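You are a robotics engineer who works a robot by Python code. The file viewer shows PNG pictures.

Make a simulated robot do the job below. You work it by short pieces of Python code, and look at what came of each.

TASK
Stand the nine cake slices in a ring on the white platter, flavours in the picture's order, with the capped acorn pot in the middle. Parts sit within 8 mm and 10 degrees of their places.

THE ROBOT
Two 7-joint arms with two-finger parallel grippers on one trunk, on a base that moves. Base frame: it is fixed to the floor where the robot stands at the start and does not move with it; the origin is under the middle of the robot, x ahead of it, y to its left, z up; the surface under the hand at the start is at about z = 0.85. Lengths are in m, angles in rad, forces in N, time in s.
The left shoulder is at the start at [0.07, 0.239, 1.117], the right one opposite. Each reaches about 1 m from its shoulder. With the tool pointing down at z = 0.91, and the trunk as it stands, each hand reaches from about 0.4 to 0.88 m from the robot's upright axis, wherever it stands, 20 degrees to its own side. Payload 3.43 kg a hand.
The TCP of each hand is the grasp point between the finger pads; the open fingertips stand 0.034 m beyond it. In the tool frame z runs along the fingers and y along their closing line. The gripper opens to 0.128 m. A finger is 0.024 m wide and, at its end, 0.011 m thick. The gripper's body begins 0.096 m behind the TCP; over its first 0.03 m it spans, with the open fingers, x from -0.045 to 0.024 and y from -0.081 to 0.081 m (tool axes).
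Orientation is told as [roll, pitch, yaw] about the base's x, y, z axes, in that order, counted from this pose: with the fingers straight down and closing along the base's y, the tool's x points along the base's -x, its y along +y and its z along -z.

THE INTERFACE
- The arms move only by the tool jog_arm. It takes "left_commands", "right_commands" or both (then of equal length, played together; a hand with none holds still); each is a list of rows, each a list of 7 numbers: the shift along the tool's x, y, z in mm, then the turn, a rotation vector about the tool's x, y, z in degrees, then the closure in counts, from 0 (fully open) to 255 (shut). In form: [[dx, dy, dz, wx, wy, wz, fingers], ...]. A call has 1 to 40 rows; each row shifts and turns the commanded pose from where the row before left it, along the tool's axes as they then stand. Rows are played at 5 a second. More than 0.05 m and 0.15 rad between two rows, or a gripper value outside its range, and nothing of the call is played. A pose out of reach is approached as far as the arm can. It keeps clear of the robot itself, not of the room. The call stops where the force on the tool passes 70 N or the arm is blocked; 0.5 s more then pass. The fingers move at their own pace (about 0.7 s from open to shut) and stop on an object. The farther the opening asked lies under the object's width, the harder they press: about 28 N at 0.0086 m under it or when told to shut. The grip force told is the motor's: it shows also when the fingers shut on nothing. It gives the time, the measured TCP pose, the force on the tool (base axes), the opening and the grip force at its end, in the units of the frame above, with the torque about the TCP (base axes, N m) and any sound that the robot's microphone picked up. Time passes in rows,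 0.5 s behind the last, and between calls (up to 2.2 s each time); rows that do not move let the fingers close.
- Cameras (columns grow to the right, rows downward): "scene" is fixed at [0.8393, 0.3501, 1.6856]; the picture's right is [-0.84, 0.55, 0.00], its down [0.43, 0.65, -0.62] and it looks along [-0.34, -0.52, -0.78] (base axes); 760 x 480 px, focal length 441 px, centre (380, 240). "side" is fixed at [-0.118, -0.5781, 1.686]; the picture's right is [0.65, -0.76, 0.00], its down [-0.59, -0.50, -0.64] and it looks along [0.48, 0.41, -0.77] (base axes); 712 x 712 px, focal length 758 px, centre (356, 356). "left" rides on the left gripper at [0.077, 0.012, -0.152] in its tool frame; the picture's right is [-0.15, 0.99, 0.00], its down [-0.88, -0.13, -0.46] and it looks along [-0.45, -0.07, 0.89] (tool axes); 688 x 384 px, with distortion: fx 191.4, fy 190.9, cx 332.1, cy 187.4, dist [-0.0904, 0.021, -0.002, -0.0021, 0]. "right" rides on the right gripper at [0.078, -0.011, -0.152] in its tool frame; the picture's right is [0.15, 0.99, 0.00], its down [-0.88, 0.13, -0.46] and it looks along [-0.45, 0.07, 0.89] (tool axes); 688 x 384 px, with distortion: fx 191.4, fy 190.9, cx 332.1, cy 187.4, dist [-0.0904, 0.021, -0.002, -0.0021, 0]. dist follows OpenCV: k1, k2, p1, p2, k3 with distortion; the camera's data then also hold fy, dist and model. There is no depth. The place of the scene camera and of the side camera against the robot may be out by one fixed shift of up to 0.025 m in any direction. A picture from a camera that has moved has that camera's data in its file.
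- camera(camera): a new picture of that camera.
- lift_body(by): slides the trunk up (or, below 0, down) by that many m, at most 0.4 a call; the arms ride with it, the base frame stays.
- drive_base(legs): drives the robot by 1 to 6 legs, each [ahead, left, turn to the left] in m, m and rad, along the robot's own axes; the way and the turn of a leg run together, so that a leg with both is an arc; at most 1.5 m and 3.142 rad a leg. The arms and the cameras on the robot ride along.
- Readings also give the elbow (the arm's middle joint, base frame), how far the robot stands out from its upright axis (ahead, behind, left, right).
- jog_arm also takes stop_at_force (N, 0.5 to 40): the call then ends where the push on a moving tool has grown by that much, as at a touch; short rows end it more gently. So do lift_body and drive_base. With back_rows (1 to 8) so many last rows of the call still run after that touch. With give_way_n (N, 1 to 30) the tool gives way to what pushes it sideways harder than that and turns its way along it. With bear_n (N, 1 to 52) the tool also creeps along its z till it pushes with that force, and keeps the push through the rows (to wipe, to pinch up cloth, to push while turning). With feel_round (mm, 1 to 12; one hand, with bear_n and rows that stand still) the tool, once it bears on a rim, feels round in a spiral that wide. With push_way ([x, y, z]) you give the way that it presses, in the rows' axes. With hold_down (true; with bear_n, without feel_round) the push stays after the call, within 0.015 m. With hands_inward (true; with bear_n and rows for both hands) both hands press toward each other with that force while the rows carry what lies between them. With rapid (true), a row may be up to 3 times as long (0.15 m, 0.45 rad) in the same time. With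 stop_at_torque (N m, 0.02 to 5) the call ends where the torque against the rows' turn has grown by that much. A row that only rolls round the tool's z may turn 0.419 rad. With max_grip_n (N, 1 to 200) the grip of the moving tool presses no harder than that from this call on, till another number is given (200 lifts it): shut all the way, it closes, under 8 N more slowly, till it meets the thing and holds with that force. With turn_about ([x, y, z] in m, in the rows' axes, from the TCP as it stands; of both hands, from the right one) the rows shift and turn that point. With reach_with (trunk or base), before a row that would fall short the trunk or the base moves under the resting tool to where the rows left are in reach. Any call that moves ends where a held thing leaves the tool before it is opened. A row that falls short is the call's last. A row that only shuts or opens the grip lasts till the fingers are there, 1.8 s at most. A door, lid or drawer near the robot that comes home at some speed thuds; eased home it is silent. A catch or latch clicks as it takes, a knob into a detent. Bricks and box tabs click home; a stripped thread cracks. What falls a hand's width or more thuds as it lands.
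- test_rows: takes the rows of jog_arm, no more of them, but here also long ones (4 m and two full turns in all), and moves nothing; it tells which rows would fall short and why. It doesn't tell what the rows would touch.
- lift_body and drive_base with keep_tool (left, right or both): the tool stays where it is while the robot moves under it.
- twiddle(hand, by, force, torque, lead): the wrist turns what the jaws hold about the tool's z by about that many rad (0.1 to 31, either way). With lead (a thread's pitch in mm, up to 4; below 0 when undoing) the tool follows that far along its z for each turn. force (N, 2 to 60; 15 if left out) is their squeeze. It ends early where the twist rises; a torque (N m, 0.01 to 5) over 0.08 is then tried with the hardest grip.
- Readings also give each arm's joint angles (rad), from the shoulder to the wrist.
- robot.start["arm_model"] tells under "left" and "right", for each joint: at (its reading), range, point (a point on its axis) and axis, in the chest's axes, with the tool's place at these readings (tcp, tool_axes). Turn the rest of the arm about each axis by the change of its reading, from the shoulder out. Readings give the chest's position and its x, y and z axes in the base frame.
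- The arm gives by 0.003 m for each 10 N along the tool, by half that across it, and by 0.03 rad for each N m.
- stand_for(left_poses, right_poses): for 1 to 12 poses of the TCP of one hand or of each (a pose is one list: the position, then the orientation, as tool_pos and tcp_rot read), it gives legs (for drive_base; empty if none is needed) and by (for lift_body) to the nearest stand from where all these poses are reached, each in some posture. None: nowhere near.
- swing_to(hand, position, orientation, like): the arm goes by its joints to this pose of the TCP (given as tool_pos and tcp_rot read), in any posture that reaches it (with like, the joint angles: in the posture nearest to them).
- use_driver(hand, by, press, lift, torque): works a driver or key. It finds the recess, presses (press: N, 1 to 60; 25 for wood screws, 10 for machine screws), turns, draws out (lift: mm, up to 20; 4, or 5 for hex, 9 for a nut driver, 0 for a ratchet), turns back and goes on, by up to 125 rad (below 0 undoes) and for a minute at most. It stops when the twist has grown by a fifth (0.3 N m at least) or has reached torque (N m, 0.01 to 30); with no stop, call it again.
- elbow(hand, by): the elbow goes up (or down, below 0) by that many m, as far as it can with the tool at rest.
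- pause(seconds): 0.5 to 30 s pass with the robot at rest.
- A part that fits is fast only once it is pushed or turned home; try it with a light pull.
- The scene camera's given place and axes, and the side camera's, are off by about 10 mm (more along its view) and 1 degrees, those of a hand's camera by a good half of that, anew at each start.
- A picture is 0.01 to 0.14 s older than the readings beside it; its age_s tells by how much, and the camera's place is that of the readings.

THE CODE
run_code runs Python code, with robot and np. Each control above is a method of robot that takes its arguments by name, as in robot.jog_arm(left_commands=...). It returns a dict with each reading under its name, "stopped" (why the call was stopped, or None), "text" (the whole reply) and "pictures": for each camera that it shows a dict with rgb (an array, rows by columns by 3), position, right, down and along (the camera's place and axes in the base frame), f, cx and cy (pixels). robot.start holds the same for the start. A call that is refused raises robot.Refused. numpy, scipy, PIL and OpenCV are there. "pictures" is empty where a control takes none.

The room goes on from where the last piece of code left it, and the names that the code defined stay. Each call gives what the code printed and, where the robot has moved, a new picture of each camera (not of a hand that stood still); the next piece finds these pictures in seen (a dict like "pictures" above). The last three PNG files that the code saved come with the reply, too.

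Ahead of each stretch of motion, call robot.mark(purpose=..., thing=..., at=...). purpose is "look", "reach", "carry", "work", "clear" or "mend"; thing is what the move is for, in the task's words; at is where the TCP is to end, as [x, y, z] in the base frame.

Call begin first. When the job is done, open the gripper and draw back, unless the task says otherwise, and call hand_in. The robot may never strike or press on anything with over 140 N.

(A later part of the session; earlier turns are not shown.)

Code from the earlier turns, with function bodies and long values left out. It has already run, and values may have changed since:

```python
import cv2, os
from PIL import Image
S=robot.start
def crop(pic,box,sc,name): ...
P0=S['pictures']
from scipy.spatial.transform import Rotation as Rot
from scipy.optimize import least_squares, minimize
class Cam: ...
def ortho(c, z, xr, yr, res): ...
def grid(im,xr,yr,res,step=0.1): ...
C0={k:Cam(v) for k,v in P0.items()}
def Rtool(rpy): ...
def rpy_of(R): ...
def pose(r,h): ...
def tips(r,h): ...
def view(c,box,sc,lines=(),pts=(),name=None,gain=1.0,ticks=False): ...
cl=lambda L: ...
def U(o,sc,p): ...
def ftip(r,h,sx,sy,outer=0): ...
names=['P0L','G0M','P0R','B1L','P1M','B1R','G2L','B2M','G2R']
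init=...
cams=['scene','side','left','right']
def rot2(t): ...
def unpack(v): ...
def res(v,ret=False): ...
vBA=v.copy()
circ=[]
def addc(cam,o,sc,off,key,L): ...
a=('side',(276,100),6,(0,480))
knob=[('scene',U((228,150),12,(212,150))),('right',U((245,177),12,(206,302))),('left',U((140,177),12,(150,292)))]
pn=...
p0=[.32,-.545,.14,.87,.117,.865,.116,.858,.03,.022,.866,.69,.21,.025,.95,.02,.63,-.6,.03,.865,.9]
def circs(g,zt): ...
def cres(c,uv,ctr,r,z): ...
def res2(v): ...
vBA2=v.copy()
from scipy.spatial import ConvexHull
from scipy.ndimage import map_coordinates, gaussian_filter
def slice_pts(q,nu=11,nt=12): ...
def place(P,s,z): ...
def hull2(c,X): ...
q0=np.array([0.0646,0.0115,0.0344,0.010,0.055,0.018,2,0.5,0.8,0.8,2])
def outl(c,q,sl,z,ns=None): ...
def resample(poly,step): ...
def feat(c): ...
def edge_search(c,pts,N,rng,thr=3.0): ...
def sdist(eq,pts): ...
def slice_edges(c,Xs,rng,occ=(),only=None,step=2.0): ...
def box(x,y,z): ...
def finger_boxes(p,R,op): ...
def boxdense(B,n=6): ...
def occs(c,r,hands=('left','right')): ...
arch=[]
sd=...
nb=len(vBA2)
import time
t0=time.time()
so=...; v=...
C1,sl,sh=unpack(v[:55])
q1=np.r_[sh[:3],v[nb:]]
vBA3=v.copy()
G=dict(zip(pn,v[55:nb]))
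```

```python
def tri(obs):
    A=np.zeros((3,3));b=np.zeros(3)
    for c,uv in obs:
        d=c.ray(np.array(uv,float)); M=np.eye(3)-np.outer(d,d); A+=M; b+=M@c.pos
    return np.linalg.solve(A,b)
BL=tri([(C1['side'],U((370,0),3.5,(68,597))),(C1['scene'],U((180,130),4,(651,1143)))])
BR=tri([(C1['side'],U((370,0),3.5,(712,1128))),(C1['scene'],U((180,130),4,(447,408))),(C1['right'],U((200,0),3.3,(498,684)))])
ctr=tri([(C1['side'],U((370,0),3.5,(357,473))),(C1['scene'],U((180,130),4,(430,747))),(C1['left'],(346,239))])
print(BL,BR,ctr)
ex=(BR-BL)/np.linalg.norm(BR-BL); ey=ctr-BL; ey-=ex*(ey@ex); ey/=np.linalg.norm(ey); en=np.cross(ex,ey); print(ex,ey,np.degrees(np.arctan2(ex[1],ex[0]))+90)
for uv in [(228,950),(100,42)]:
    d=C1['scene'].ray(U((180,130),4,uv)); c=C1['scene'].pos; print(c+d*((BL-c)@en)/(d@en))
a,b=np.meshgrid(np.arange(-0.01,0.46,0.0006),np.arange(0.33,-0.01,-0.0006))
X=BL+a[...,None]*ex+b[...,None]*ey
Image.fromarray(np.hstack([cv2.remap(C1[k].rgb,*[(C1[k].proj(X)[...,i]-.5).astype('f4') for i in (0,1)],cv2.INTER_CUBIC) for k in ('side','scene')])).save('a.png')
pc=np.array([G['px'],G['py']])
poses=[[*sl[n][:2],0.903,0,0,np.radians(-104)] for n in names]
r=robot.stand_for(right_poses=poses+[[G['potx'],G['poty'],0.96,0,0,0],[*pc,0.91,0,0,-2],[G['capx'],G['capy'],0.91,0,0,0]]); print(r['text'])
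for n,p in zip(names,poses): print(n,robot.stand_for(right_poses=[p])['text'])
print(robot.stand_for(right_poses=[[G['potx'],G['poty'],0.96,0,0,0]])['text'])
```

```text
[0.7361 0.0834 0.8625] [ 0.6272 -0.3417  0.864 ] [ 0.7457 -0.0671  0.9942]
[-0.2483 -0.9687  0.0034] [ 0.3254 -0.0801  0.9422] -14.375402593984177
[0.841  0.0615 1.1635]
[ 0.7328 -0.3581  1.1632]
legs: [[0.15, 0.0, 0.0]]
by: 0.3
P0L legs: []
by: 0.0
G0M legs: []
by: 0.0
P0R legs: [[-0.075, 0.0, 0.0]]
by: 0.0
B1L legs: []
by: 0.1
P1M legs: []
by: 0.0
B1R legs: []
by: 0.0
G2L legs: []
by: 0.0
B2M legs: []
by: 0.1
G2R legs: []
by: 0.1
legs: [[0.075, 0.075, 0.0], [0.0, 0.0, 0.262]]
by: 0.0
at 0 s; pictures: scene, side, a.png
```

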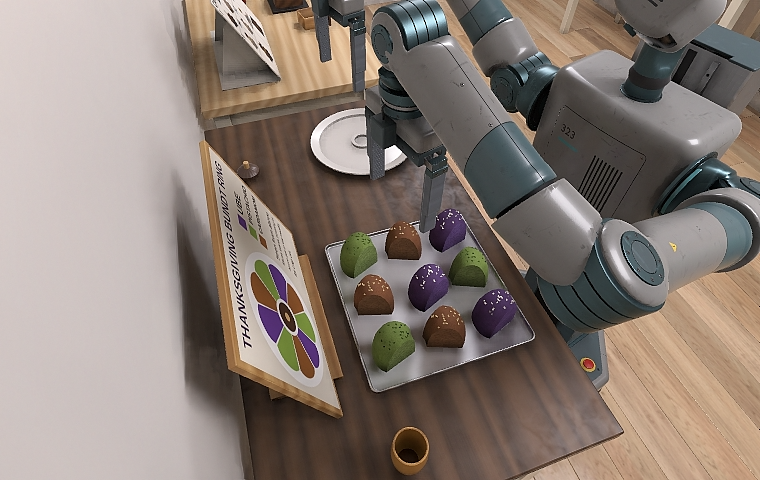

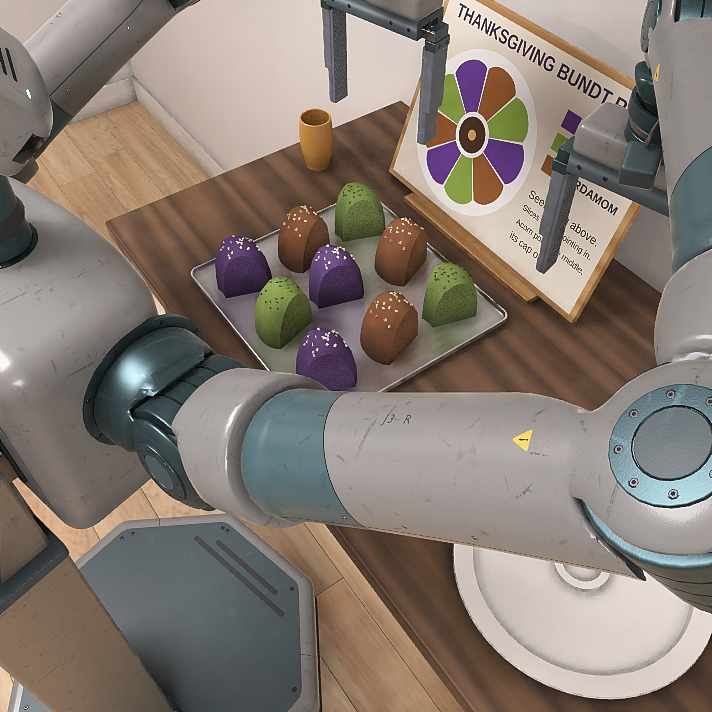

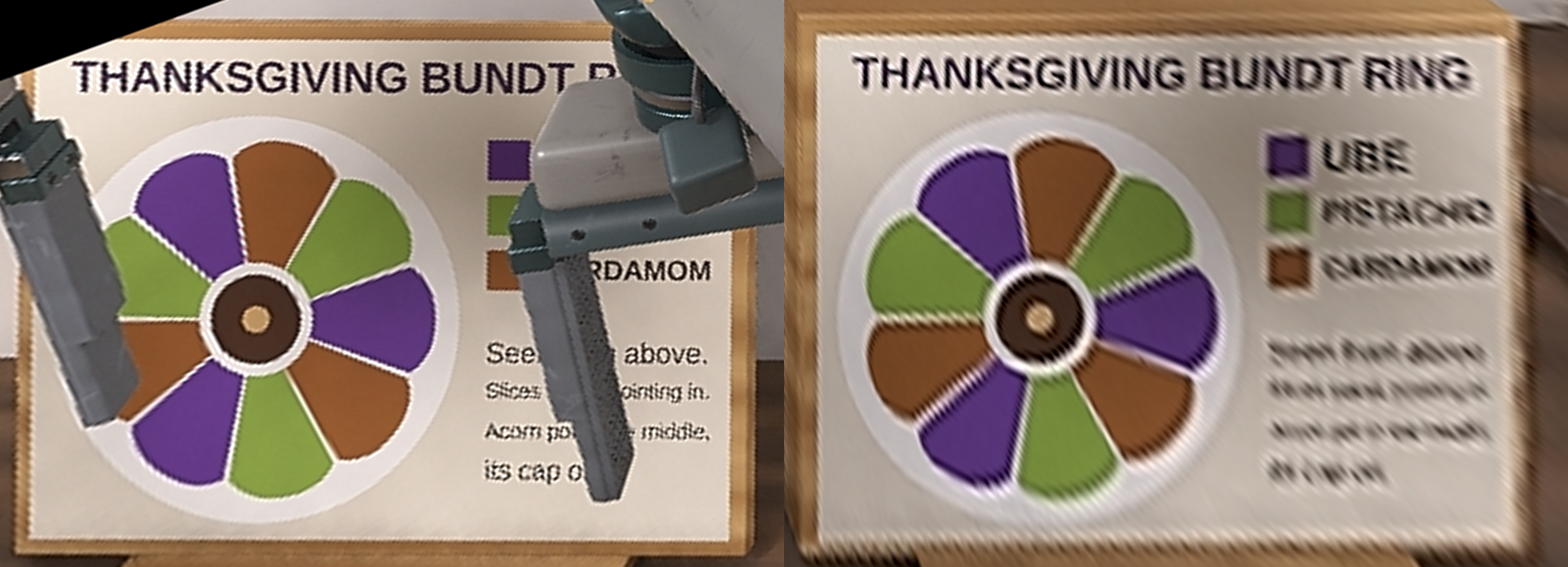

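```python
AM=S['arm_model']
def fk(h,q,allp=False):
    m=AM[h]; T=np.eye(4); pts=[];axs=[]
    for i in range(7):
        a=np.array(m['axis'][i]); a=a/np.linalg.norm(a); p=np.array(m['point'][i])
        pts.append(T[:3,:3]@p+T[:3,3]); axs.append(T[:3,:3]@a)
        R=cv2.Rodrigues(a*(q[i]-m['at'][i]))[0]; A=np.eye(4); A[:3,:3]=R; A[:3,3]=p-R@p; T=T@A
    p=T[:3,:3]@np.array(m['tcp'])+T[:3,3]; R=T[:3,:3]@np.array(m['tool_axes']).T
    return (p,R,np.array(pts),np.array(axs)) if allp else (p,R)
for dz in (0.1,0.15,0.2,0.25,0.3):
    out=[]
    for n in names:
        r=robot.stand_for(right_poses=[[*sl[n][:2],z-dz,0,0,np.radians(-104)] for z in (0.903,1.01)]); out.append((n,r['legs'],r['by']))
    for n,p in [('plat',[*pc,0.91-dz,0,0,-2]),('platnear',[pc[0]-0.05,pc[1]+0.06,1.01-dz,0,0,-2]),('cap',[G['capx'],G['capy'],0.91-dz,0,0,-1]),('pot',[G['potx'],G['poty'],0.96-dz,0,0,-1])]:
        r=robot.stand_for(right_poses=[p]); out.append((n,r['legs'],r['by']))
    print(dz,[o for o in out if len(o[1]) or o[2]])
```

```text
0.1 [('P0R', [[-0.075, 0.0, 0.0]], 0.0), ('B1L', [], 0.1), ('B2M', [], 0.1), ('G2R', [], 0.1), ('platnear', [], -0.1), ('cap', [[0.075, 0.0, 0.0]], 0.0), ('pot', [[0.075, 0.075, 0.0], [0.0, 0.0, 0.262]], 0.0)]
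0.15 [('P0R', [[0.0, -0.075, 0.0]], 0.0), ('platnear', [], -0.1), ('cap', [[0.075, 0.0, 0.0]], 0.0), ('pot', [[0.075, 0.075, 0.0], [0.0, 0.0, 0.262]], 0.0)]
0.2 [('P0R', [], 0.1), ('cap', [[0.075, -0.075, 0.0]], 0.0), ('pot', [[0.075, 0.075, 0.0], [0.0, 0.0, 0.262]], 0.0)]
0.25 [('P0R', [], 0.1), ('G2L', [], -0.1), ('cap', [[0.075, -0.075, 0.0]], 0.0), ('pot', [[0.075, 0.075, 0.0], [0.0, 0.0, 0.262]], 0.0)]
0.3 [('G2L', [], -0.1), ('cap', [[0.075, -0.075, 0.0]], 0.0), ('pot', [[0.075, 0.0, 0.0], [0.0, 0.0, 0.524]], 0.0)]
at 0 s; pictures: scene, side
```

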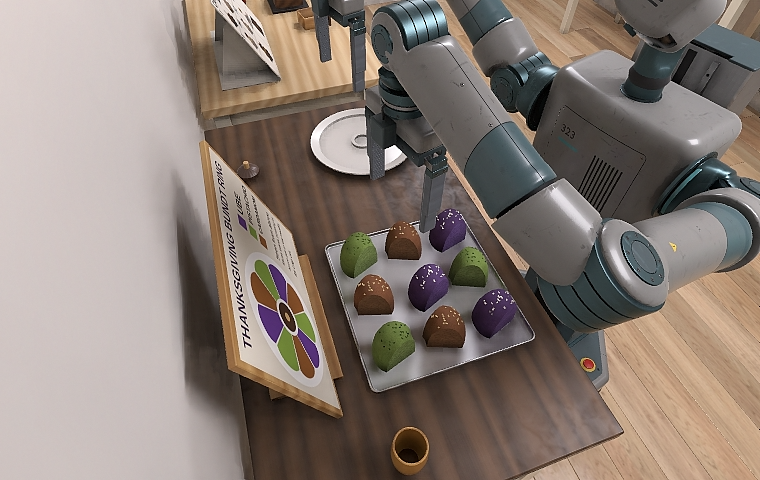

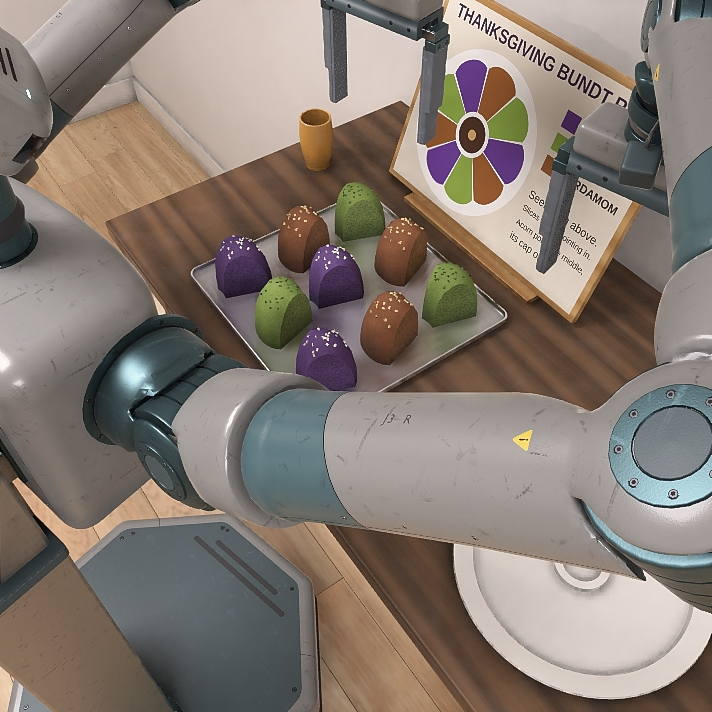

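```python
def Ryaw(deg): return Rtool([0,0,np.radians(deg)])
chest0=np.array(S['chest position'])
def best_margin(h,p,yaw,chest=chest0,head=0.0,q0=None):
    m=AM[h]; lo,hi=np.array(m['range']).T
    Rc=Rot.from_euler('z',head).as_matrix()
    pt=Rc.T@(np.array(p)-chest); Rt=Rc.T@Ryaw(yaw)
    def con(x):
        a,R=fk(h,x[:7]); return np.r_[(a-pt)*3,Rot.from_matrix(R@Rt.T).as_rotvec()]
    if q0 is None:
        q0=np.array(m['at']); q0[6]+=(-1 if h=='right' else 1)*(np.radians(yaw)-head)
    s=minimize(lambda x:-x[7]+0.002*np.sum((x[:7]-q0)**2),np.r_[q0,0],method='SLSQP',constraints=[{'type':'eq','fun':con},{'type':'ineq','fun':lambda x:np.r_[x[:7]-lo-x[7],hi-x[:7]-x[7]]}],options={'maxiter':60})
    return (s.x[7] if np.abs(con(s.x)).max()<1e-3 else -9),s.x[:7]
for dz in (0,0.1,0.2,0.3):
    ch=chest0+[0,0,dz]; print('dz',dz)
    for n,p,y in [(n,[*sl[n][:2],z],-104) for n in ('P0R','G0M','P0L','G2L') for z in (0.903,1.01)]+[('plat',[*pc,0.91],-34),('plat',[pc[0]-0.054,pc[1]+0.054,1.01],-314),('cap',[G['capx'],G['capy'],0.91],-100),('pot',[G['potx'],G['poty'],0.96],-50)]:
        mg,q=best_margin('right',p,y,ch); print('  ',n,p[2],round(mg,2),q)
```

```text
dz 0
   P0R 0.903 -0.1 [-1.0467  2.6652  1.0709  2.6128 -1.5224  1.0537  0.6789]
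   P0R 1.01 -0.02 [-0.7815  2.5852  1.1978  2.5328 -1.0796  1.1111  0.4048]
   G0M 0.903 -0.26 [-1.4108  2.8245  1.475   2.3475 -1.4913  1.4291  0.691 ]
   G0M 1.01 -0.23 [-1.1588  2.7978  1.5596  2.2832 -1.188   1.4153  0.581 ]
   P0L 0.903 -0.52 [-1.4962  3.0859  1.5604  2.0844 -1.5068  1.5257  0.7004]
   P0L 1.01 -0.5 [-1.172   3.0663  1.5603  2.0276 -1.1996  1.4141  0.5946]
   G2L 0.903 -0.38 [-1.5244  2.941   1.5568  1.5978 -1.5219  1.5635  0.0703]
   G2L 1.01 -0.39 [-1.3224  2.9509  1.557   1.5429 -1.3242  1.6097  0.0291]
   plat 0.91 0.19 [-0.9645  1.3069  1.1794  2.2961 -1.5487  1.8197 -2.053 ]
   plat 1.01 0.06 [ 0.5934  2.2381 -0.5858  2.4531 -1.1211  1.2379  2.7624]
   cap 0.91 0.25 [-0.8997  2.3134  0.2829  1.2502 -0.8334  1.0964 -1.4568]
   pot 0.96 -0.97 [-1.4385  3.5396  1.5386  0.5095 -1.4346  1.6371 -1.3588]
dz 0.1
   P0R 0.903 -0.16 [-1.309   2.7227  0.9264  2.5813 -1.9079  1.085   0.8404]
   P0R 1.01 -0.1 [-1.0211  2.6634  1.0727  2.6111 -1.4927  1.0449  0.6619]
   G0M 0.903 -0.31 [-1.4662  2.88    1.1922  2.3225 -1.7386  1.2429  0.7424]
   G0M 1.01 -0.26 [-1.4085  2.8222  1.4962  2.3461 -1.4742  1.4436  0.6884]
   P0L 0.903 -0.52 [-1.6752  3.0889  1.4317  2.0625 -1.7292  1.4904  0.6967]
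   P0L 1.01 -0.52 [-1.4738  3.0854  1.5604  2.0832 -1.4865  1.516   0.6978]
   G2L 0.903 -0.4 [-1.5527  2.9664  1.3232  1.5768 -1.5503  1.325   0.0701]
   G2L 1.01 -0.38 [-1.5109  2.9412  1.5568  1.5966 -1.5086  1.566   0.0693]
   plat 0.91 -1.52 [-2.6721  2.9264  4.0858  2.2774 -3.7266  2.659  -4.0146]
   plat 1.01 -0.01 [-0.7768  1.209   1.0968  2.5253 -1.4839  1.9448  3.014 ]
   cap 0.91 0.09 [-1.0591  2.4701  0.0128  1.2321 -0.4509  0.8112 -1.6736]
   pot 0.96 -0.95 [-1.601   3.5204  1.5395  0.5617 -1.565   1.5368 -1.3281]
dz 0.2
   P0R 0.903 -0.29 [-1.4428  2.8565  0.6752  2.4558 -2.2308  0.9597  0.9994]
   P0R 1.01 -0.15 [-1.3001  2.7138  0.9466  2.5868 -1.8819  1.0939  0.8294]
   G0M 0.903 -0.4 [-1.5511  2.9648  0.9504  2.2189 -1.9572  1.075   0.8073]
   G0M 1.01 -0.31 [-1.4612  2.8749  1.2107  2.327  -1.7218  1.255   0.7382]
   P0L 0.903 -0.56 [-1.7161  3.1298  1.1847  1.9695 -1.8639  1.2749  0.7029]
   P0L 1.01 -0.52 [-1.6739  3.0876  1.4506  2.0663 -1.7192  1.5068  0.6966]
   G2L 0.903 -0.46 [-1.6163  3.03    1.1246  1.4852 -1.5755  1.1163  0.0577]
   G2L 1.01 -0.4 [-1.5495  2.9632  1.3382  1.5806 -1.5479  1.3406  0.0703]
   plat 0.91 0.33 [-0.6703  1.1363  0.4292  2.1817 -2.0064  1.542  -2.1617]
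   plat 1.01 -1.57 [-2.7233  2.9954  4.137   2.5031 -3.9301  2.7512  0.6124]
   cap 0.91 -0.14 [-1.2897  2.5073  0.0171  1.1321 -0.2877  0.6922 -1.7829]
   pot 0.96 -10.25 [-11.4035   5.612   12.8172   0.3955  -0.4827   4.6783   7.6786]
dz 0.3
   P0R 0.903 -0.43 [-1.5849  2.9986  0.483   2.2616 -2.4639  0.8271  1.1678]
   P0R 1.01 -0.28 [-1.4331  2.8468  0.6905  2.4671 -2.2113  0.9686  0.9881]
   G0M 0.903 -0.5 [-1.6555  3.0692  0.7463  2.0474 -2.1194  0.905   0.8781]
   G0M 1.01 -0.39 [-1.5444  2.9581  0.9659  2.2285 -1.9436  1.0866  0.8025]
   P0L 0.903 -0.64 [-1.788   3.2017  0.971   1.8092 -1.9609  1.0735  0.7092]
   P0L 1.01 -0.56 [-1.7121  3.1258  1.2007  1.9782 -1.8553  1.2892  0.7023]
   G2L 0.903 -0.56 [-1.7103  3.124   0.9391  1.3169 -1.5502  0.9226  0.0105]
   G2L 1.01 -0.46 [-1.6108  3.0245  1.1378  1.494  -1.5747  1.1303  0.0594]
   plat 0.91 0.02 [-1.1366  1.903   0.0038  2.0176 -2.1513  0.5033 -1.5402]
   plat 1.01 0.12 [-0.7821  1.0455  0.4647  2.392  -2.0938  1.5912  2.8397]
   cap 0.91 -0.81 [ 3.7819  2.5804 -3.1322  0.9283 -2.7048  1.6493 -1.7285]
   pot 0.96 -9 [-1.9093  3.7073  1.3481  0.0613 -1.5576  1.2637 -1.5893]
at 0 s; pictures: none, as the robot has not moved
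```

```python
def ringp(a,r=0.0765): return pc+r*np.array([np.cos(np.radians(a)),np.sin(np.radians(a))])
tests=[('P0R',[*sl['P0R'][:2],0.903],72),('P0Ru',[*sl['P0R'][:2],1.01],72),('G0M',[*sl['G0M'][:2],1.0],72),('G2L',[*sl['G2L'][:2],1.01],74),('r-64',[*ringp(-64),0.908],26),('r-64u',[*ringp(-64),1.01],26),('r-104u',[*ringp(-104),1.01],-14),('r135u',[*ringp(135),1.01],225),('r-24u',[*ringp(-24),1.01],246),('mid',[*pc,1.07],76),('pot',[G['potx'],G['poty'],0.96],76)]
for shx,shy,hd in [(0,-0.02,-25),(0,-0.02,-35),(0,-0.05,-30),(-0.04,-0.12,-25)]:
  for dz in (0,0.1,0.2):
    b=np.array([shx,shy])-rot2(np.radians(hd))@[0.066,0.241]; ch=np.r_[b,1.118+dz]
    print((shx,shy,hd,dz),b,[(n,float(round(best_margin('left',p,y,ch,np.radians(hd))[0],2))) for n,p,y in tests])
```

```text
(0, -0.02, -25, 0) [-0.1617 -0.2105] [('P0R', 0.1), ('P0Ru', 0.17), ('G0M', 0.23), ('G2L', 0.41), ('r-64', 0.3), ('r-64u', 0.29), ('r-104u', 0.26), ('r135u', 0.43), ('r-24u', 0.35), ('mid', 0.44), ('pot', 0.45)]
(0, -0.02, -25, 0.1) [-0.1617 -0.2105] [('P0R', 0.12), ('P0Ru', 0.1), ('G0M', -9.0), ('G2L', 0.54), ('r-64', 0.3), ('r-64u', 0.3), ('r-104u', 0.28), ('r135u', 0.35), ('r-24u', 0.22), ('mid', 0.46), ('pot', 0.59)]
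(0, -0.02, -25, 0.2) [-0.1617 -0.2105] [('P0R', 0.23), ('P0Ru', 0.12), ('G0M', 0.2), ('G2L', 0.67), ('r-64', 0.27), ('r-64u', 0.3), ('r-104u', 0.27), ('r135u', 0.19), ('r-24u', 0.27), ('mid', 0.47), ('pot', 0.73)]
(0, -0.02, -35, 0) [-0.1923 -0.1796] [('P0R', 0.1), ('P0Ru', 0.17), ('G0M', -1.83), ('G2L', 0.33), ('r-64', 0.48), ('r-64u', 0.45), ('r-104u', 0.43), ('r135u', 0.4), ('r-24u', 0.4), ('mid', 0.57), ('pot', 0.43)]
(0, -0.02, -35, 0.1) [-0.1923 -0.1796] [('P0R', 0.12), ('P0Ru', 0.1), ('G0M', -9.0), ('G2L', 0.48), ('r-64', 0.47), ('r-64u', 0.48), ('r-104u', 0.45), ('r135u', 0.31), ('r-24u', 0.22), ('mid', 0.61), ('pot', 0.24)]
(0, -0.02, -35, 0.2) [-0.1923 -0.1796] [('P0R', 0.23), ('P0Ru', 0.12), ('G0M', 0.2), ('G2L', 0.66), ('r-64', 0.44), ('r-64u', 0.47), ('r-104u', 0.45), ('r135u', 0.19), ('r-24u', 0.27), ('mid', 0.62), ('pot', -0.07)]
(0, -0.05, -30, 0) [-0.1777 -0.2257] [('P0R', 0.07), ('P0Ru', 0.14), ('G0M', -1.83), ('G2L', 0.35), ('r-64', 0.47), ('r-64u', 0.45), ('r-104u', 0.43), ('r135u', 0.41), ('r-24u', 0.39), ('mid', 0.57), ('pot', 0.42)]
(0, -0.05, -30, 0.1) [-0.1777 -0.2257] [('P0R', 0.1), ('P0Ru', 0.07), ('G0M', -9.0), ('G2L', 0.5), ('r-64', 0.47), ('r-64u', 0.47), ('r-104u', 0.44), ('r135u', 0.3), ('r-24u', 0.18), ('mid', 0.6), ('pot', 0.58)]
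(0, -0.05, -30, 0.2) [-0.1777 -0.2257] [('P0R', 0.21), ('P0Ru', 0.09), ('G0M', 0.2), ('G2L', 0.66), ('r-64', 0.44), ('r-64u', 0.47), ('r-104u', 0.44), ('r135u', 0.17), ('r-24u', 0.23), ('mid', 0.61), ('pot', 0.72)]
(-0.04, -0.12, -25, 0) [-0.2017 -0.3105] [('P0R', -9.0), ('P0Ru', 0.23), ('G0M', 0.22), ('G2L', 0.38), ('r-64', 0.56), ('r-64u', 0.53), ('r-104u', 0.52), ('r135u', 0.45), ('r-24u', 0.42), ('mid', 0.63), ('pot', -9.0)]
(-0.04, -0.12, -25, 0.1) [-0.2017 -0.3105] [('P0R', 0.19), ('P0Ru', -1.77), ('G0M', -9.0), ('G2L', 0.52), ('r-64', 0.56), ('r-64u', 0.56), ('r-104u', 0.53), ('r135u', 0.33), ('r-24u', 0.21), ('mid', 0.68), ('pot', -9.0)]
(-0.04, -0.12, -25, 0.2) [-0.2017 -0.3105] [('P0R', 0.29), ('P0Ru', 0.18), ('G0M', 0.35), ('G2L', 0.67), ('r-64', 0.54), ('r-64u', 0.56), ('r-104u', 0.53), ('r135u', 0.22), ('r-24u', 0.26), ('mid', 0.69), ('pot', -9.0)]
at 0 s; pictures: none, as the robot has not moved
```

```python
xr=(-1.0,0.6);yr=(-1.5,0.7)
ims=[grid(ortho(C1[k],0.0,xr,yr,0.003),xr,yr,0.003,0.25) for k in ('scene','side','right','left')]
Image.fromarray(np.vstack([np.hstack(ims[:2]),np.hstack(ims[2:])])).save('a.png')
r=robot.test_rows(left_commands=[[0,0,100,0,0,-76,0]]); print(r)
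for shx,shy,hd in [(-0.06,-0.11,-20),(-0.06,-0.11,-28)]:
  for dz in (0,0.15):
    b=np.array([shx,shy])-rot2(np.radians(hd))@[0.066,0.241]; ch=np.r_[b,1.118+dz]
    print((shx,shy,hd,dz),b)
    for n,p,y in tests[:-1]:
        mg,q=best_margin('left',p,y,ch,np.radians(hd)); print('   ',n,round(mg,2),q,fk('left',q,True)[2][3][2]+ch[2])
```

```text
{'stopped': None, 'text': 'every row is in reach', 'every row is in reach': '', 'pictures': {}}
(-0.06, -0.11, -20, 0) [-0.2044 -0.3139]
    P0R 0.23 [ 1.4016  1.209  -1.3026  2.2862 -1.5417  1.6959 -0.4648] 1.0960725719441275
    P0Ru 0.29 [ 1.9541  1.186  -1.6345  2.2234 -1.2759  1.7173 -0.4817] 1.1875174810174765
    G0M 0.35 [ 2.4297  1.3407 -2.2186  2.0775 -1.3218  1.6601 -0.8493] 1.1979854650975867
    G2L 0.42 [ 2.1131  1.0191 -2.1465  1.1772 -1.2811  1.588  -1.4215] 1.2309298760026293
    r-64 0.45 [ 1.6386  0.0524 -1.6101  1.3531 -1.4943  1.5533 -1.0402] 1.1474261279866902
    r-64u 0.44 [ 1.8548  0.036  -1.6686  1.294  -1.2718  1.5697 -1.0953] 1.23677978348163
    r-104u 0.42 [ 1.8412  0.0225 -1.6086  1.4207 -1.2959  1.5832 -1.6425] 1.233010675106645
    r135u 0.5 [ 2.2576  0.2037 -2.0687  1.8936 -0.9668  1.1174  2.505 ] 1.3768167552443877
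    r-24u 0.46 [ 2.0734  0.0542 -2.0642  1.3126 -0.9444  1.315   2.5463] 1.31268856277263
    mid 0.57 [ 2.1151  0.1665 -1.8398  1.55   -1.0234  1.4392 -0.1945] 1.3333459831919903
(-0.06, -0.11, -20, 0.15) [-0.2044 -0.3139]
    P0R 0.29 [ 1.1587  1.1862 -1.4826  2.2221 -1.871   1.4348 -0.4857] 1.1942389034397507
    P0Ru 0.23 [ 1.1155  1.1849 -1.0946  2.286  -1.6623  1.7205 -0.4815] 1.1987485241830722
    G0M 0.39 [ 1.4354  1.4154 -1.5178  2.1247 -1.6304  1.5169 -0.8255] 1.2561227353694617
    G2L 0.61 [ 1.7603  1.0847 -1.9567  1.2407 -1.4163  1.3982 -1.3757] 1.2988862368228358
    r-64 0.44 [ 1.3448  0.0406 -1.5713  1.2976 -1.7834  1.504  -1.0744] 1.1733826943799752
    r-64u 0.45 [ 1.5334  0.0532 -1.5821  1.3538 -1.6018  1.5525 -1.0376] 1.2531896962000806
    r-104u 0.43 [ 1.5214  0.0328 -1.5697  1.4778 -1.6169  1.568  -1.5919] 1.2484664488417452
    r135u 0.24 [ 1.3563  0.2919 -1.3816  1.9491 -1.7143  1.7638  2.7586] 1.1860538871353645
    r-24u 0.29 [ 1.4008  0.1295 -1.3658  1.3719 -1.7717  1.7168  2.7117] 1.203501173814193
    mid 0.6 [ 1.7859  0.1983 -1.7631  1.6676 -1.3695  1.4074 -0.0341] 1.354345517124942
(-0.06, -0.11, -28, 0) [-0.2314 -0.2918]
    P0R -9 [ 2.3762  0.1347 -0.4882  4.3422 -2.6358  0.5107  3.9887] 1.4465163742581955
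    P0Ru 0.29 [ 2.1493  1.3104 -1.8394  2.2236 -1.2759  1.7175 -0.4817] 1.1874494738781753
    G0M 0.22 [ 2.6377  1.4919 -2.3487  2.0776 -1.3668  1.7902 -0.8191] 1.1562961328342405
    G2L 0.37 [ 2.1963  1.1563 -2.1908  1.1775 -1.3393  1.6323 -1.4096] 1.217871044159788
    r-64 0.58 [ 1.7423  0.1782 -1.7918  1.3536 -1.3607  1.4275 -1.0581] 1.185353378204727
    r-64u 0.55 [ 1.9544  0.1488 -1.8769  1.2945 -1.1346  1.4569 -1.1385] 1.270582969016137
    r-104u 0.54 [ 1.9455  0.1415 -1.8045  1.4211 -1.1729  1.4642 -1.6838] 1.26928203710249
    r135u 0.46 [ 2.2404  0.3352 -2.1036  1.8939 -1.011   1.1653  2.54  ] 1.3628725453147674
    r-24u 0.45 [ 2.0737  0.1811 -2.1171  1.313  -0.9587  1.3242  2.5534] 1.3099978708932714
    mid 0.6 [ 2.1632  0.2738 -1.9642  1.5503 -0.9877  1.4057 -0.2158] 1.343619263308668
(-0.06, -0.11, -28, 0.15) [-0.2314 -0.2918]
    P0R 0.29 [ 1.2675  1.3184 -1.6327  2.2223 -1.8506  1.3408 -0.4572] 1.2245501163962331
    P0Ru -1.83 [ 1.9627 -0.1967 -0.9598  4.3423 -1.7959  0.9588  3.3361] 1.445378488098725
    G0M 0.39 [ 1.4769  1.5549 -1.5732  2.1248 -1.6226  1.4935 -0.8242] 1.2637117074982962
    G2L 0.59 [ 1.7937  1.2271 -1.9746  1.2409 -1.4381  1.4161 -1.3731] 1.2936319042852593
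    r-64 0.58 [ 1.4024  0.1756 -1.6455  1.2981 -1.7016  1.4301 -1.0613] 1.195470905073872
    r-64u 0.58 [ 1.6382  0.1831 -1.7532  1.3542 -1.4662  1.4226 -1.0422] 1.292364760630371
    r-104u 0.57 [ 1.6242  0.1653 -1.7184  1.4782 -1.5022  1.4404 -1.593 ] 1.2875778211314102
    r135u 0.24 [ 1.345   0.4283 -1.3494  1.9494 -1.7144  1.764   2.7588] 1.185994717091831
    r-24u 0.29 [ 1.3961  0.2673 -1.3416  1.3723 -1.7719  1.717   2.7119] 1.2034356109899926
    mid 0.68 [ 1.8591  0.3176 -1.889   1.668  -1.3098  1.3305 -0.0524] 1.3779786968402596
at 0 s; pictures: scene, side, a.png
```

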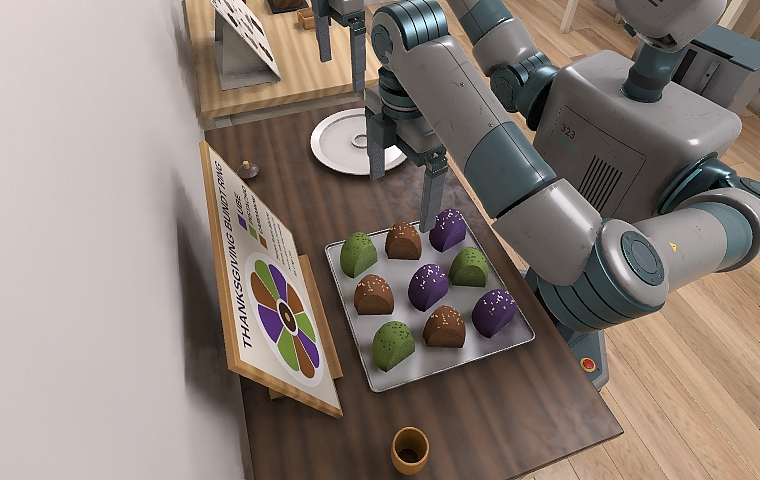

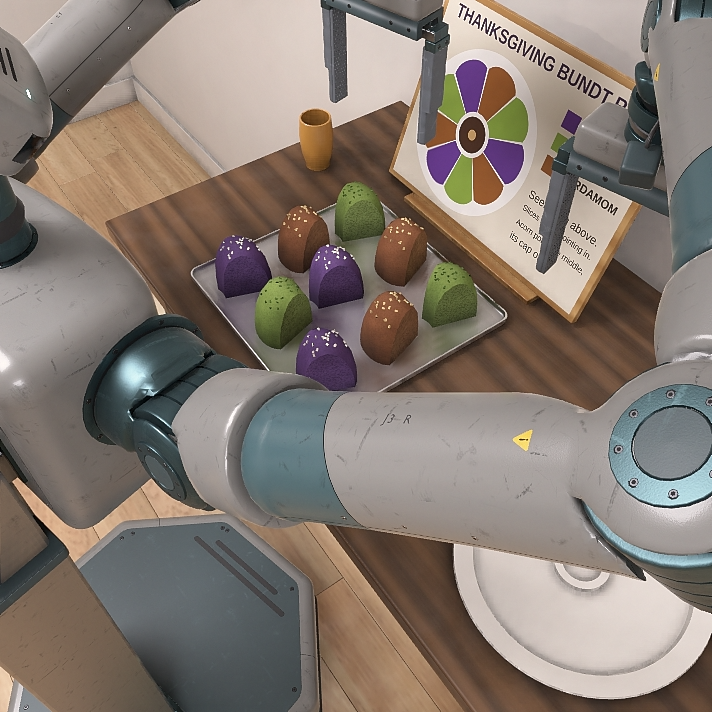

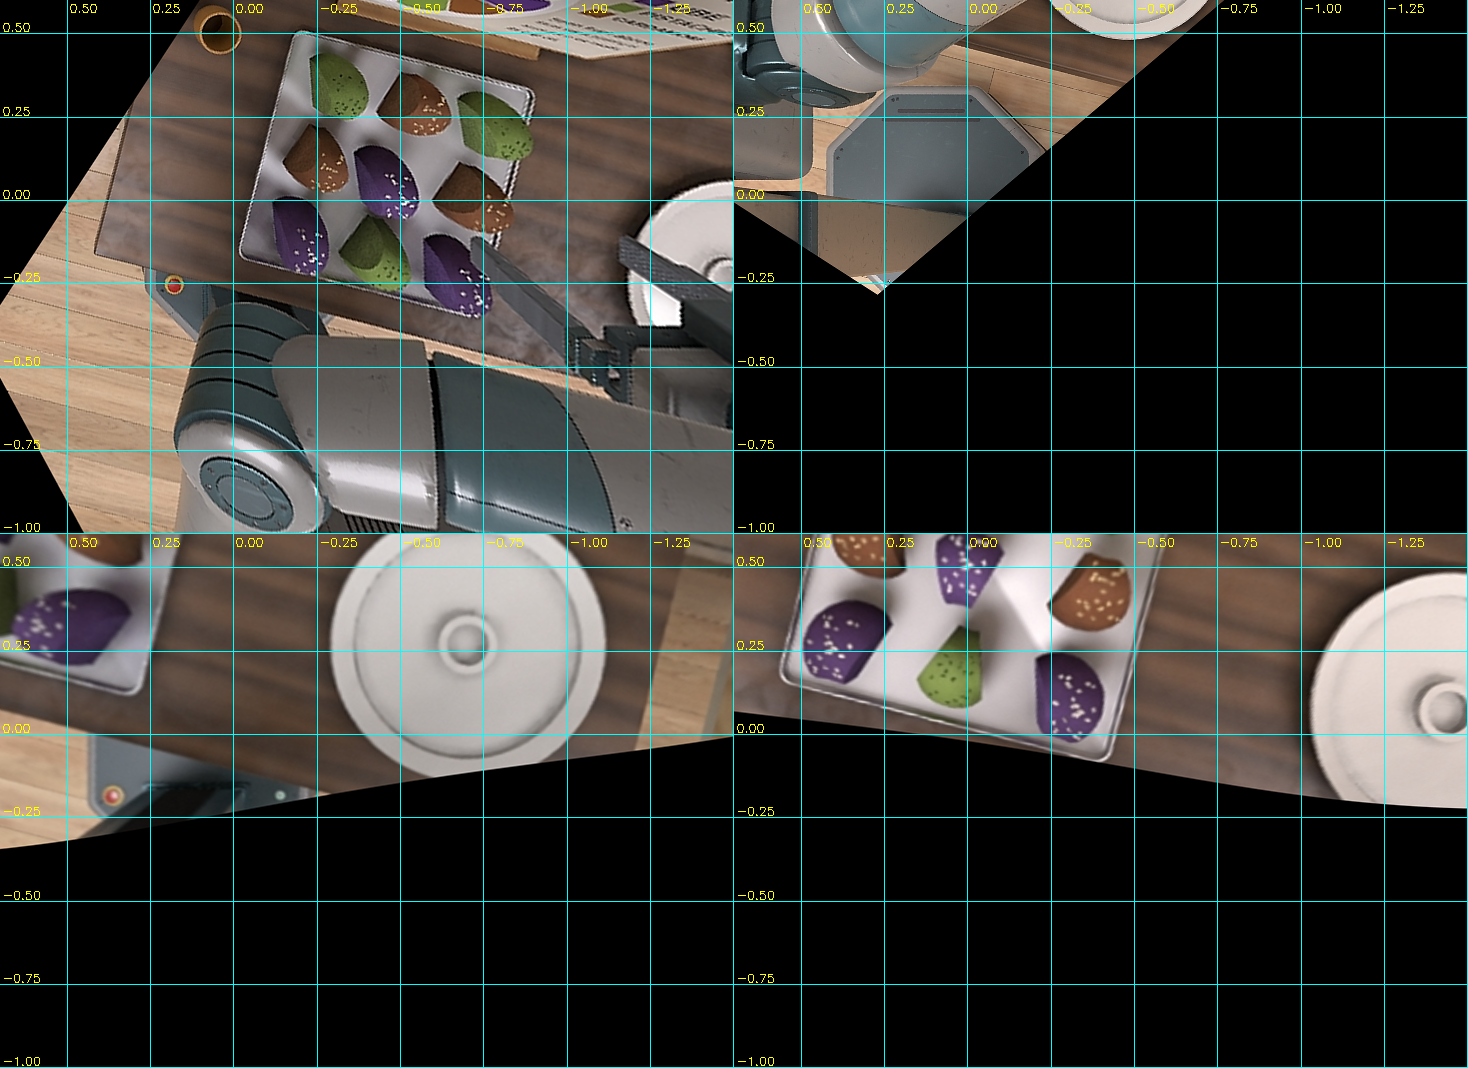

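```python
def leg_to(r,x,y,hd):
    x0,y0,h0=r['robot x, y, heading']; th=hd-h0; d=rot2(-h0)@np.array([x-x0,y-y0])
    M=np.eye(2) if abs(th)<1e-4 else np.array([[np.sin(th),-(1-np.cos(th))],[1-np.cos(th),np.sin(th)]])/th
    a=np.linalg.solve(M,d); return [float(a[0]),float(a[1]),float(th)]
leg=leg_to(S,-0.215,-0.30,np.radians(-22)); print(leg)
e=np.array([-0.215,-0.30])+rot2(np.radians(-22))@[0.521,-0.072]
robot.mark(purpose='reach',thing='cake slices',at=[float(e[0]),float(e[1]),1.174])
r=robot.drive_base(legs=[leg]); print(r['text']); last=r
LOG=[('start',S),('drive',r)]
```

```text
[-0.1511091439774641, -0.3375867185132993, -0.3829724354387525]
time_s: 3.1
left_tool_pos: [0.2474, -0.5516, 1.1719]
left_tcp_rot: [0.001, 0.0, -0.367]
left_wrist_force: [-0.7, 0.5, 0.3]
left_torque: [0.02, -0.01, -0.01]
left_opening: 0.1282
left_gripper_force: 0.1
left_joint angles: [1.894, 0.058, -1.183, 1.47, -1.265, 1.988, -1.6]
left_elbow: [0.3149, -0.2526, 1.266]
right_tool_pos: [0.0188, -0.8564, 1.1805]
right_tcp_rot: [0.002, 0.001, -0.367]
right_wrist_force: [-0.3, 0.0, -0.9]
right_torque: [0.01, 0.02, 0.03]
right_opening: 0.1283
right_gripper_force: 0.2
right_joint angles: [-0.073, 2.136, 0.49, 1.932, -0.899, 1.693, -2.573]
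right_elbow: [-0.3178, -0.8941, 1.3568]
trunk travel left (down, up): [-0.598, 0.342]
robot x, y, heading: [-0.2065, -0.2987, -0.37]
stands out: [0.578, 0.299, 0.311, 0.682]
chest position: [-0.2075, -0.3024, 1.1165]
chest axes: [[0.9334, -0.3589, -0.0035], [0.3589, 0.9334, 0.0015], [0.0027, -0.0026, 1.0]]
at 3 s; pictures: scene, right, left, side
```

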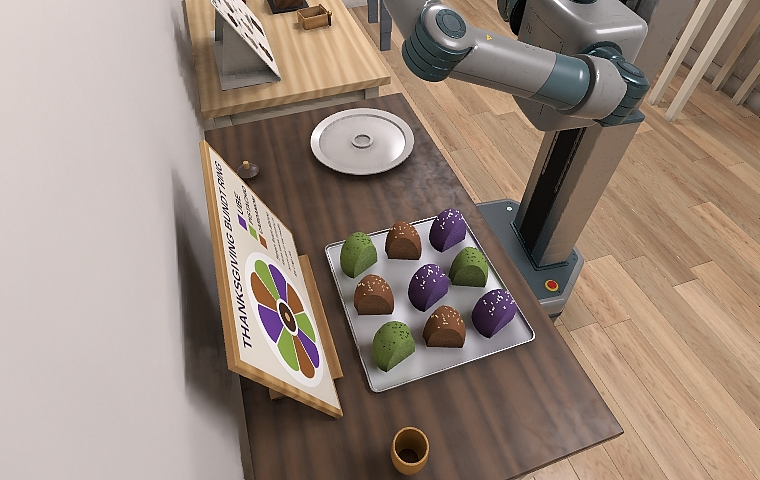

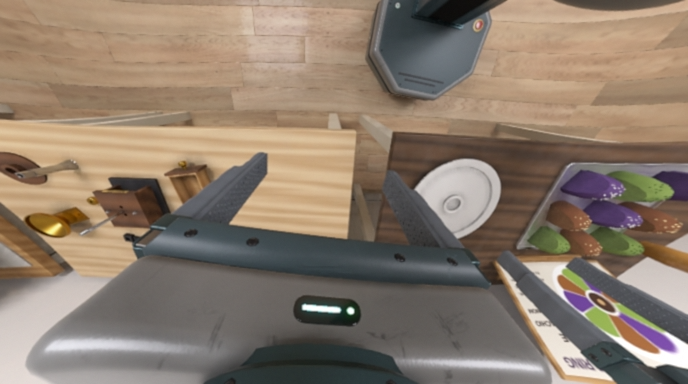

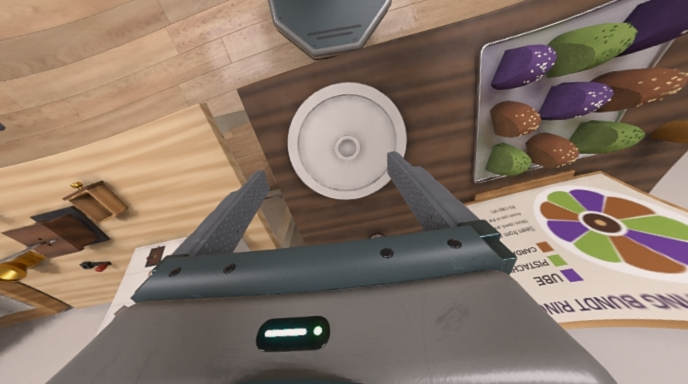

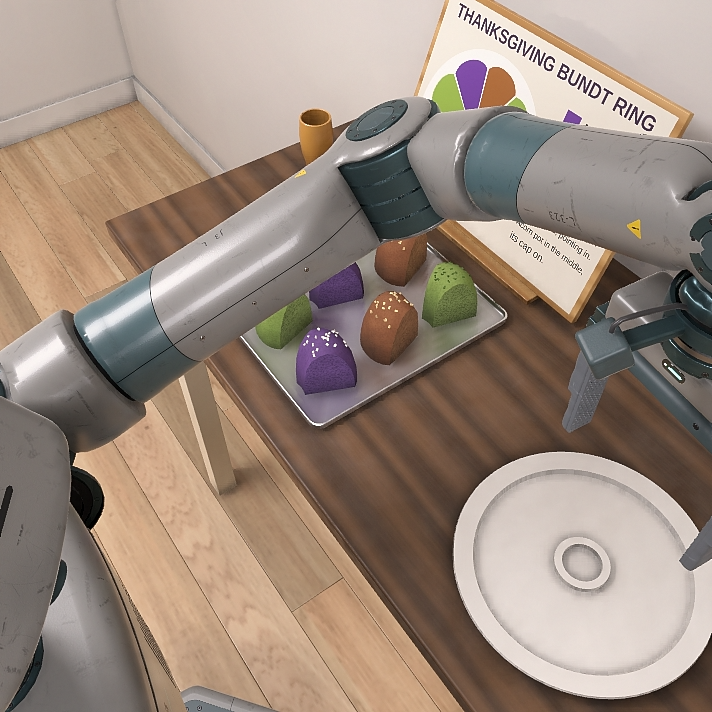

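```python
PIC={'start':P0,'drive':seen}
dcal={k:vBA3[6*i:6*i+6].copy() for i,k in enumerate(cams)}
def cam(k,pics=None): return Cam((pics or seen)[k]).adj(dcal[k])
def circle(ctr,r,z,n=90):
    t=np.linspace(0,2*np.pi,n); return np.c_[ctr[0]+r*np.cos(t),ctr[1]+r*np.sin(t),np.full(n,z)]
CL=[circle(*v_) for k,v_ in circs(G,sh[3]).items()]
TL=[cl(t) for t in tips(last,'left')];TR=[cl(t) for t in tips(last,'right')]
c=cam('side'); view(c,(440,380,712,712),4,CL+TL,name='a.png')
c=cam('left'); view(c,(270,20,600,210),4.5,CL+outl(c,q1,sl,sh[3],['P0R','B1R','G2R','B2M']),name='b.png')
c=cam('right'); a=view(c,(400,140,640,270),5,CL+TL+outl(c,q1,sl,sh[3],['P0R','B1R','G2R','B2M']))
c=cam('scene'); b=view(c,(220,0,460,185),5,CL+TL)
Image.fromarray(np.vstack([a,b])).save('c.png')
p,R=pose(last,'left'); c=Cam(seen['left']); print(R.T@(c.pos-p),R.T@c.R)
p,R=pose(S,'left'); c=Cam(P0['left']); print(R.T@(c.pos-p),R.T@c.R)
print(last['left_tcp_rot'],last['left_joint angles'])
```

```text
[ 0.0773  0.012  -0.1535] [[-0.1498 -0.8812 -0.4484]
 [ 0.9887 -0.1341 -0.0667]
 [-0.0014 -0.4534  0.8913]]
[ 0.0775  0.0124 -0.1527] [[-0.1454 -0.8811 -0.45  ]
 [ 0.9894 -0.1292 -0.0667]
 [ 0.0007 -0.455   0.8905]]
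[0.001, 0.0, -0.367] [1.894, 0.058, -1.183, 1.47, -1.265, 1.988, -1.6]
at 3 s; pictures: a.png, b.png, c.png
```

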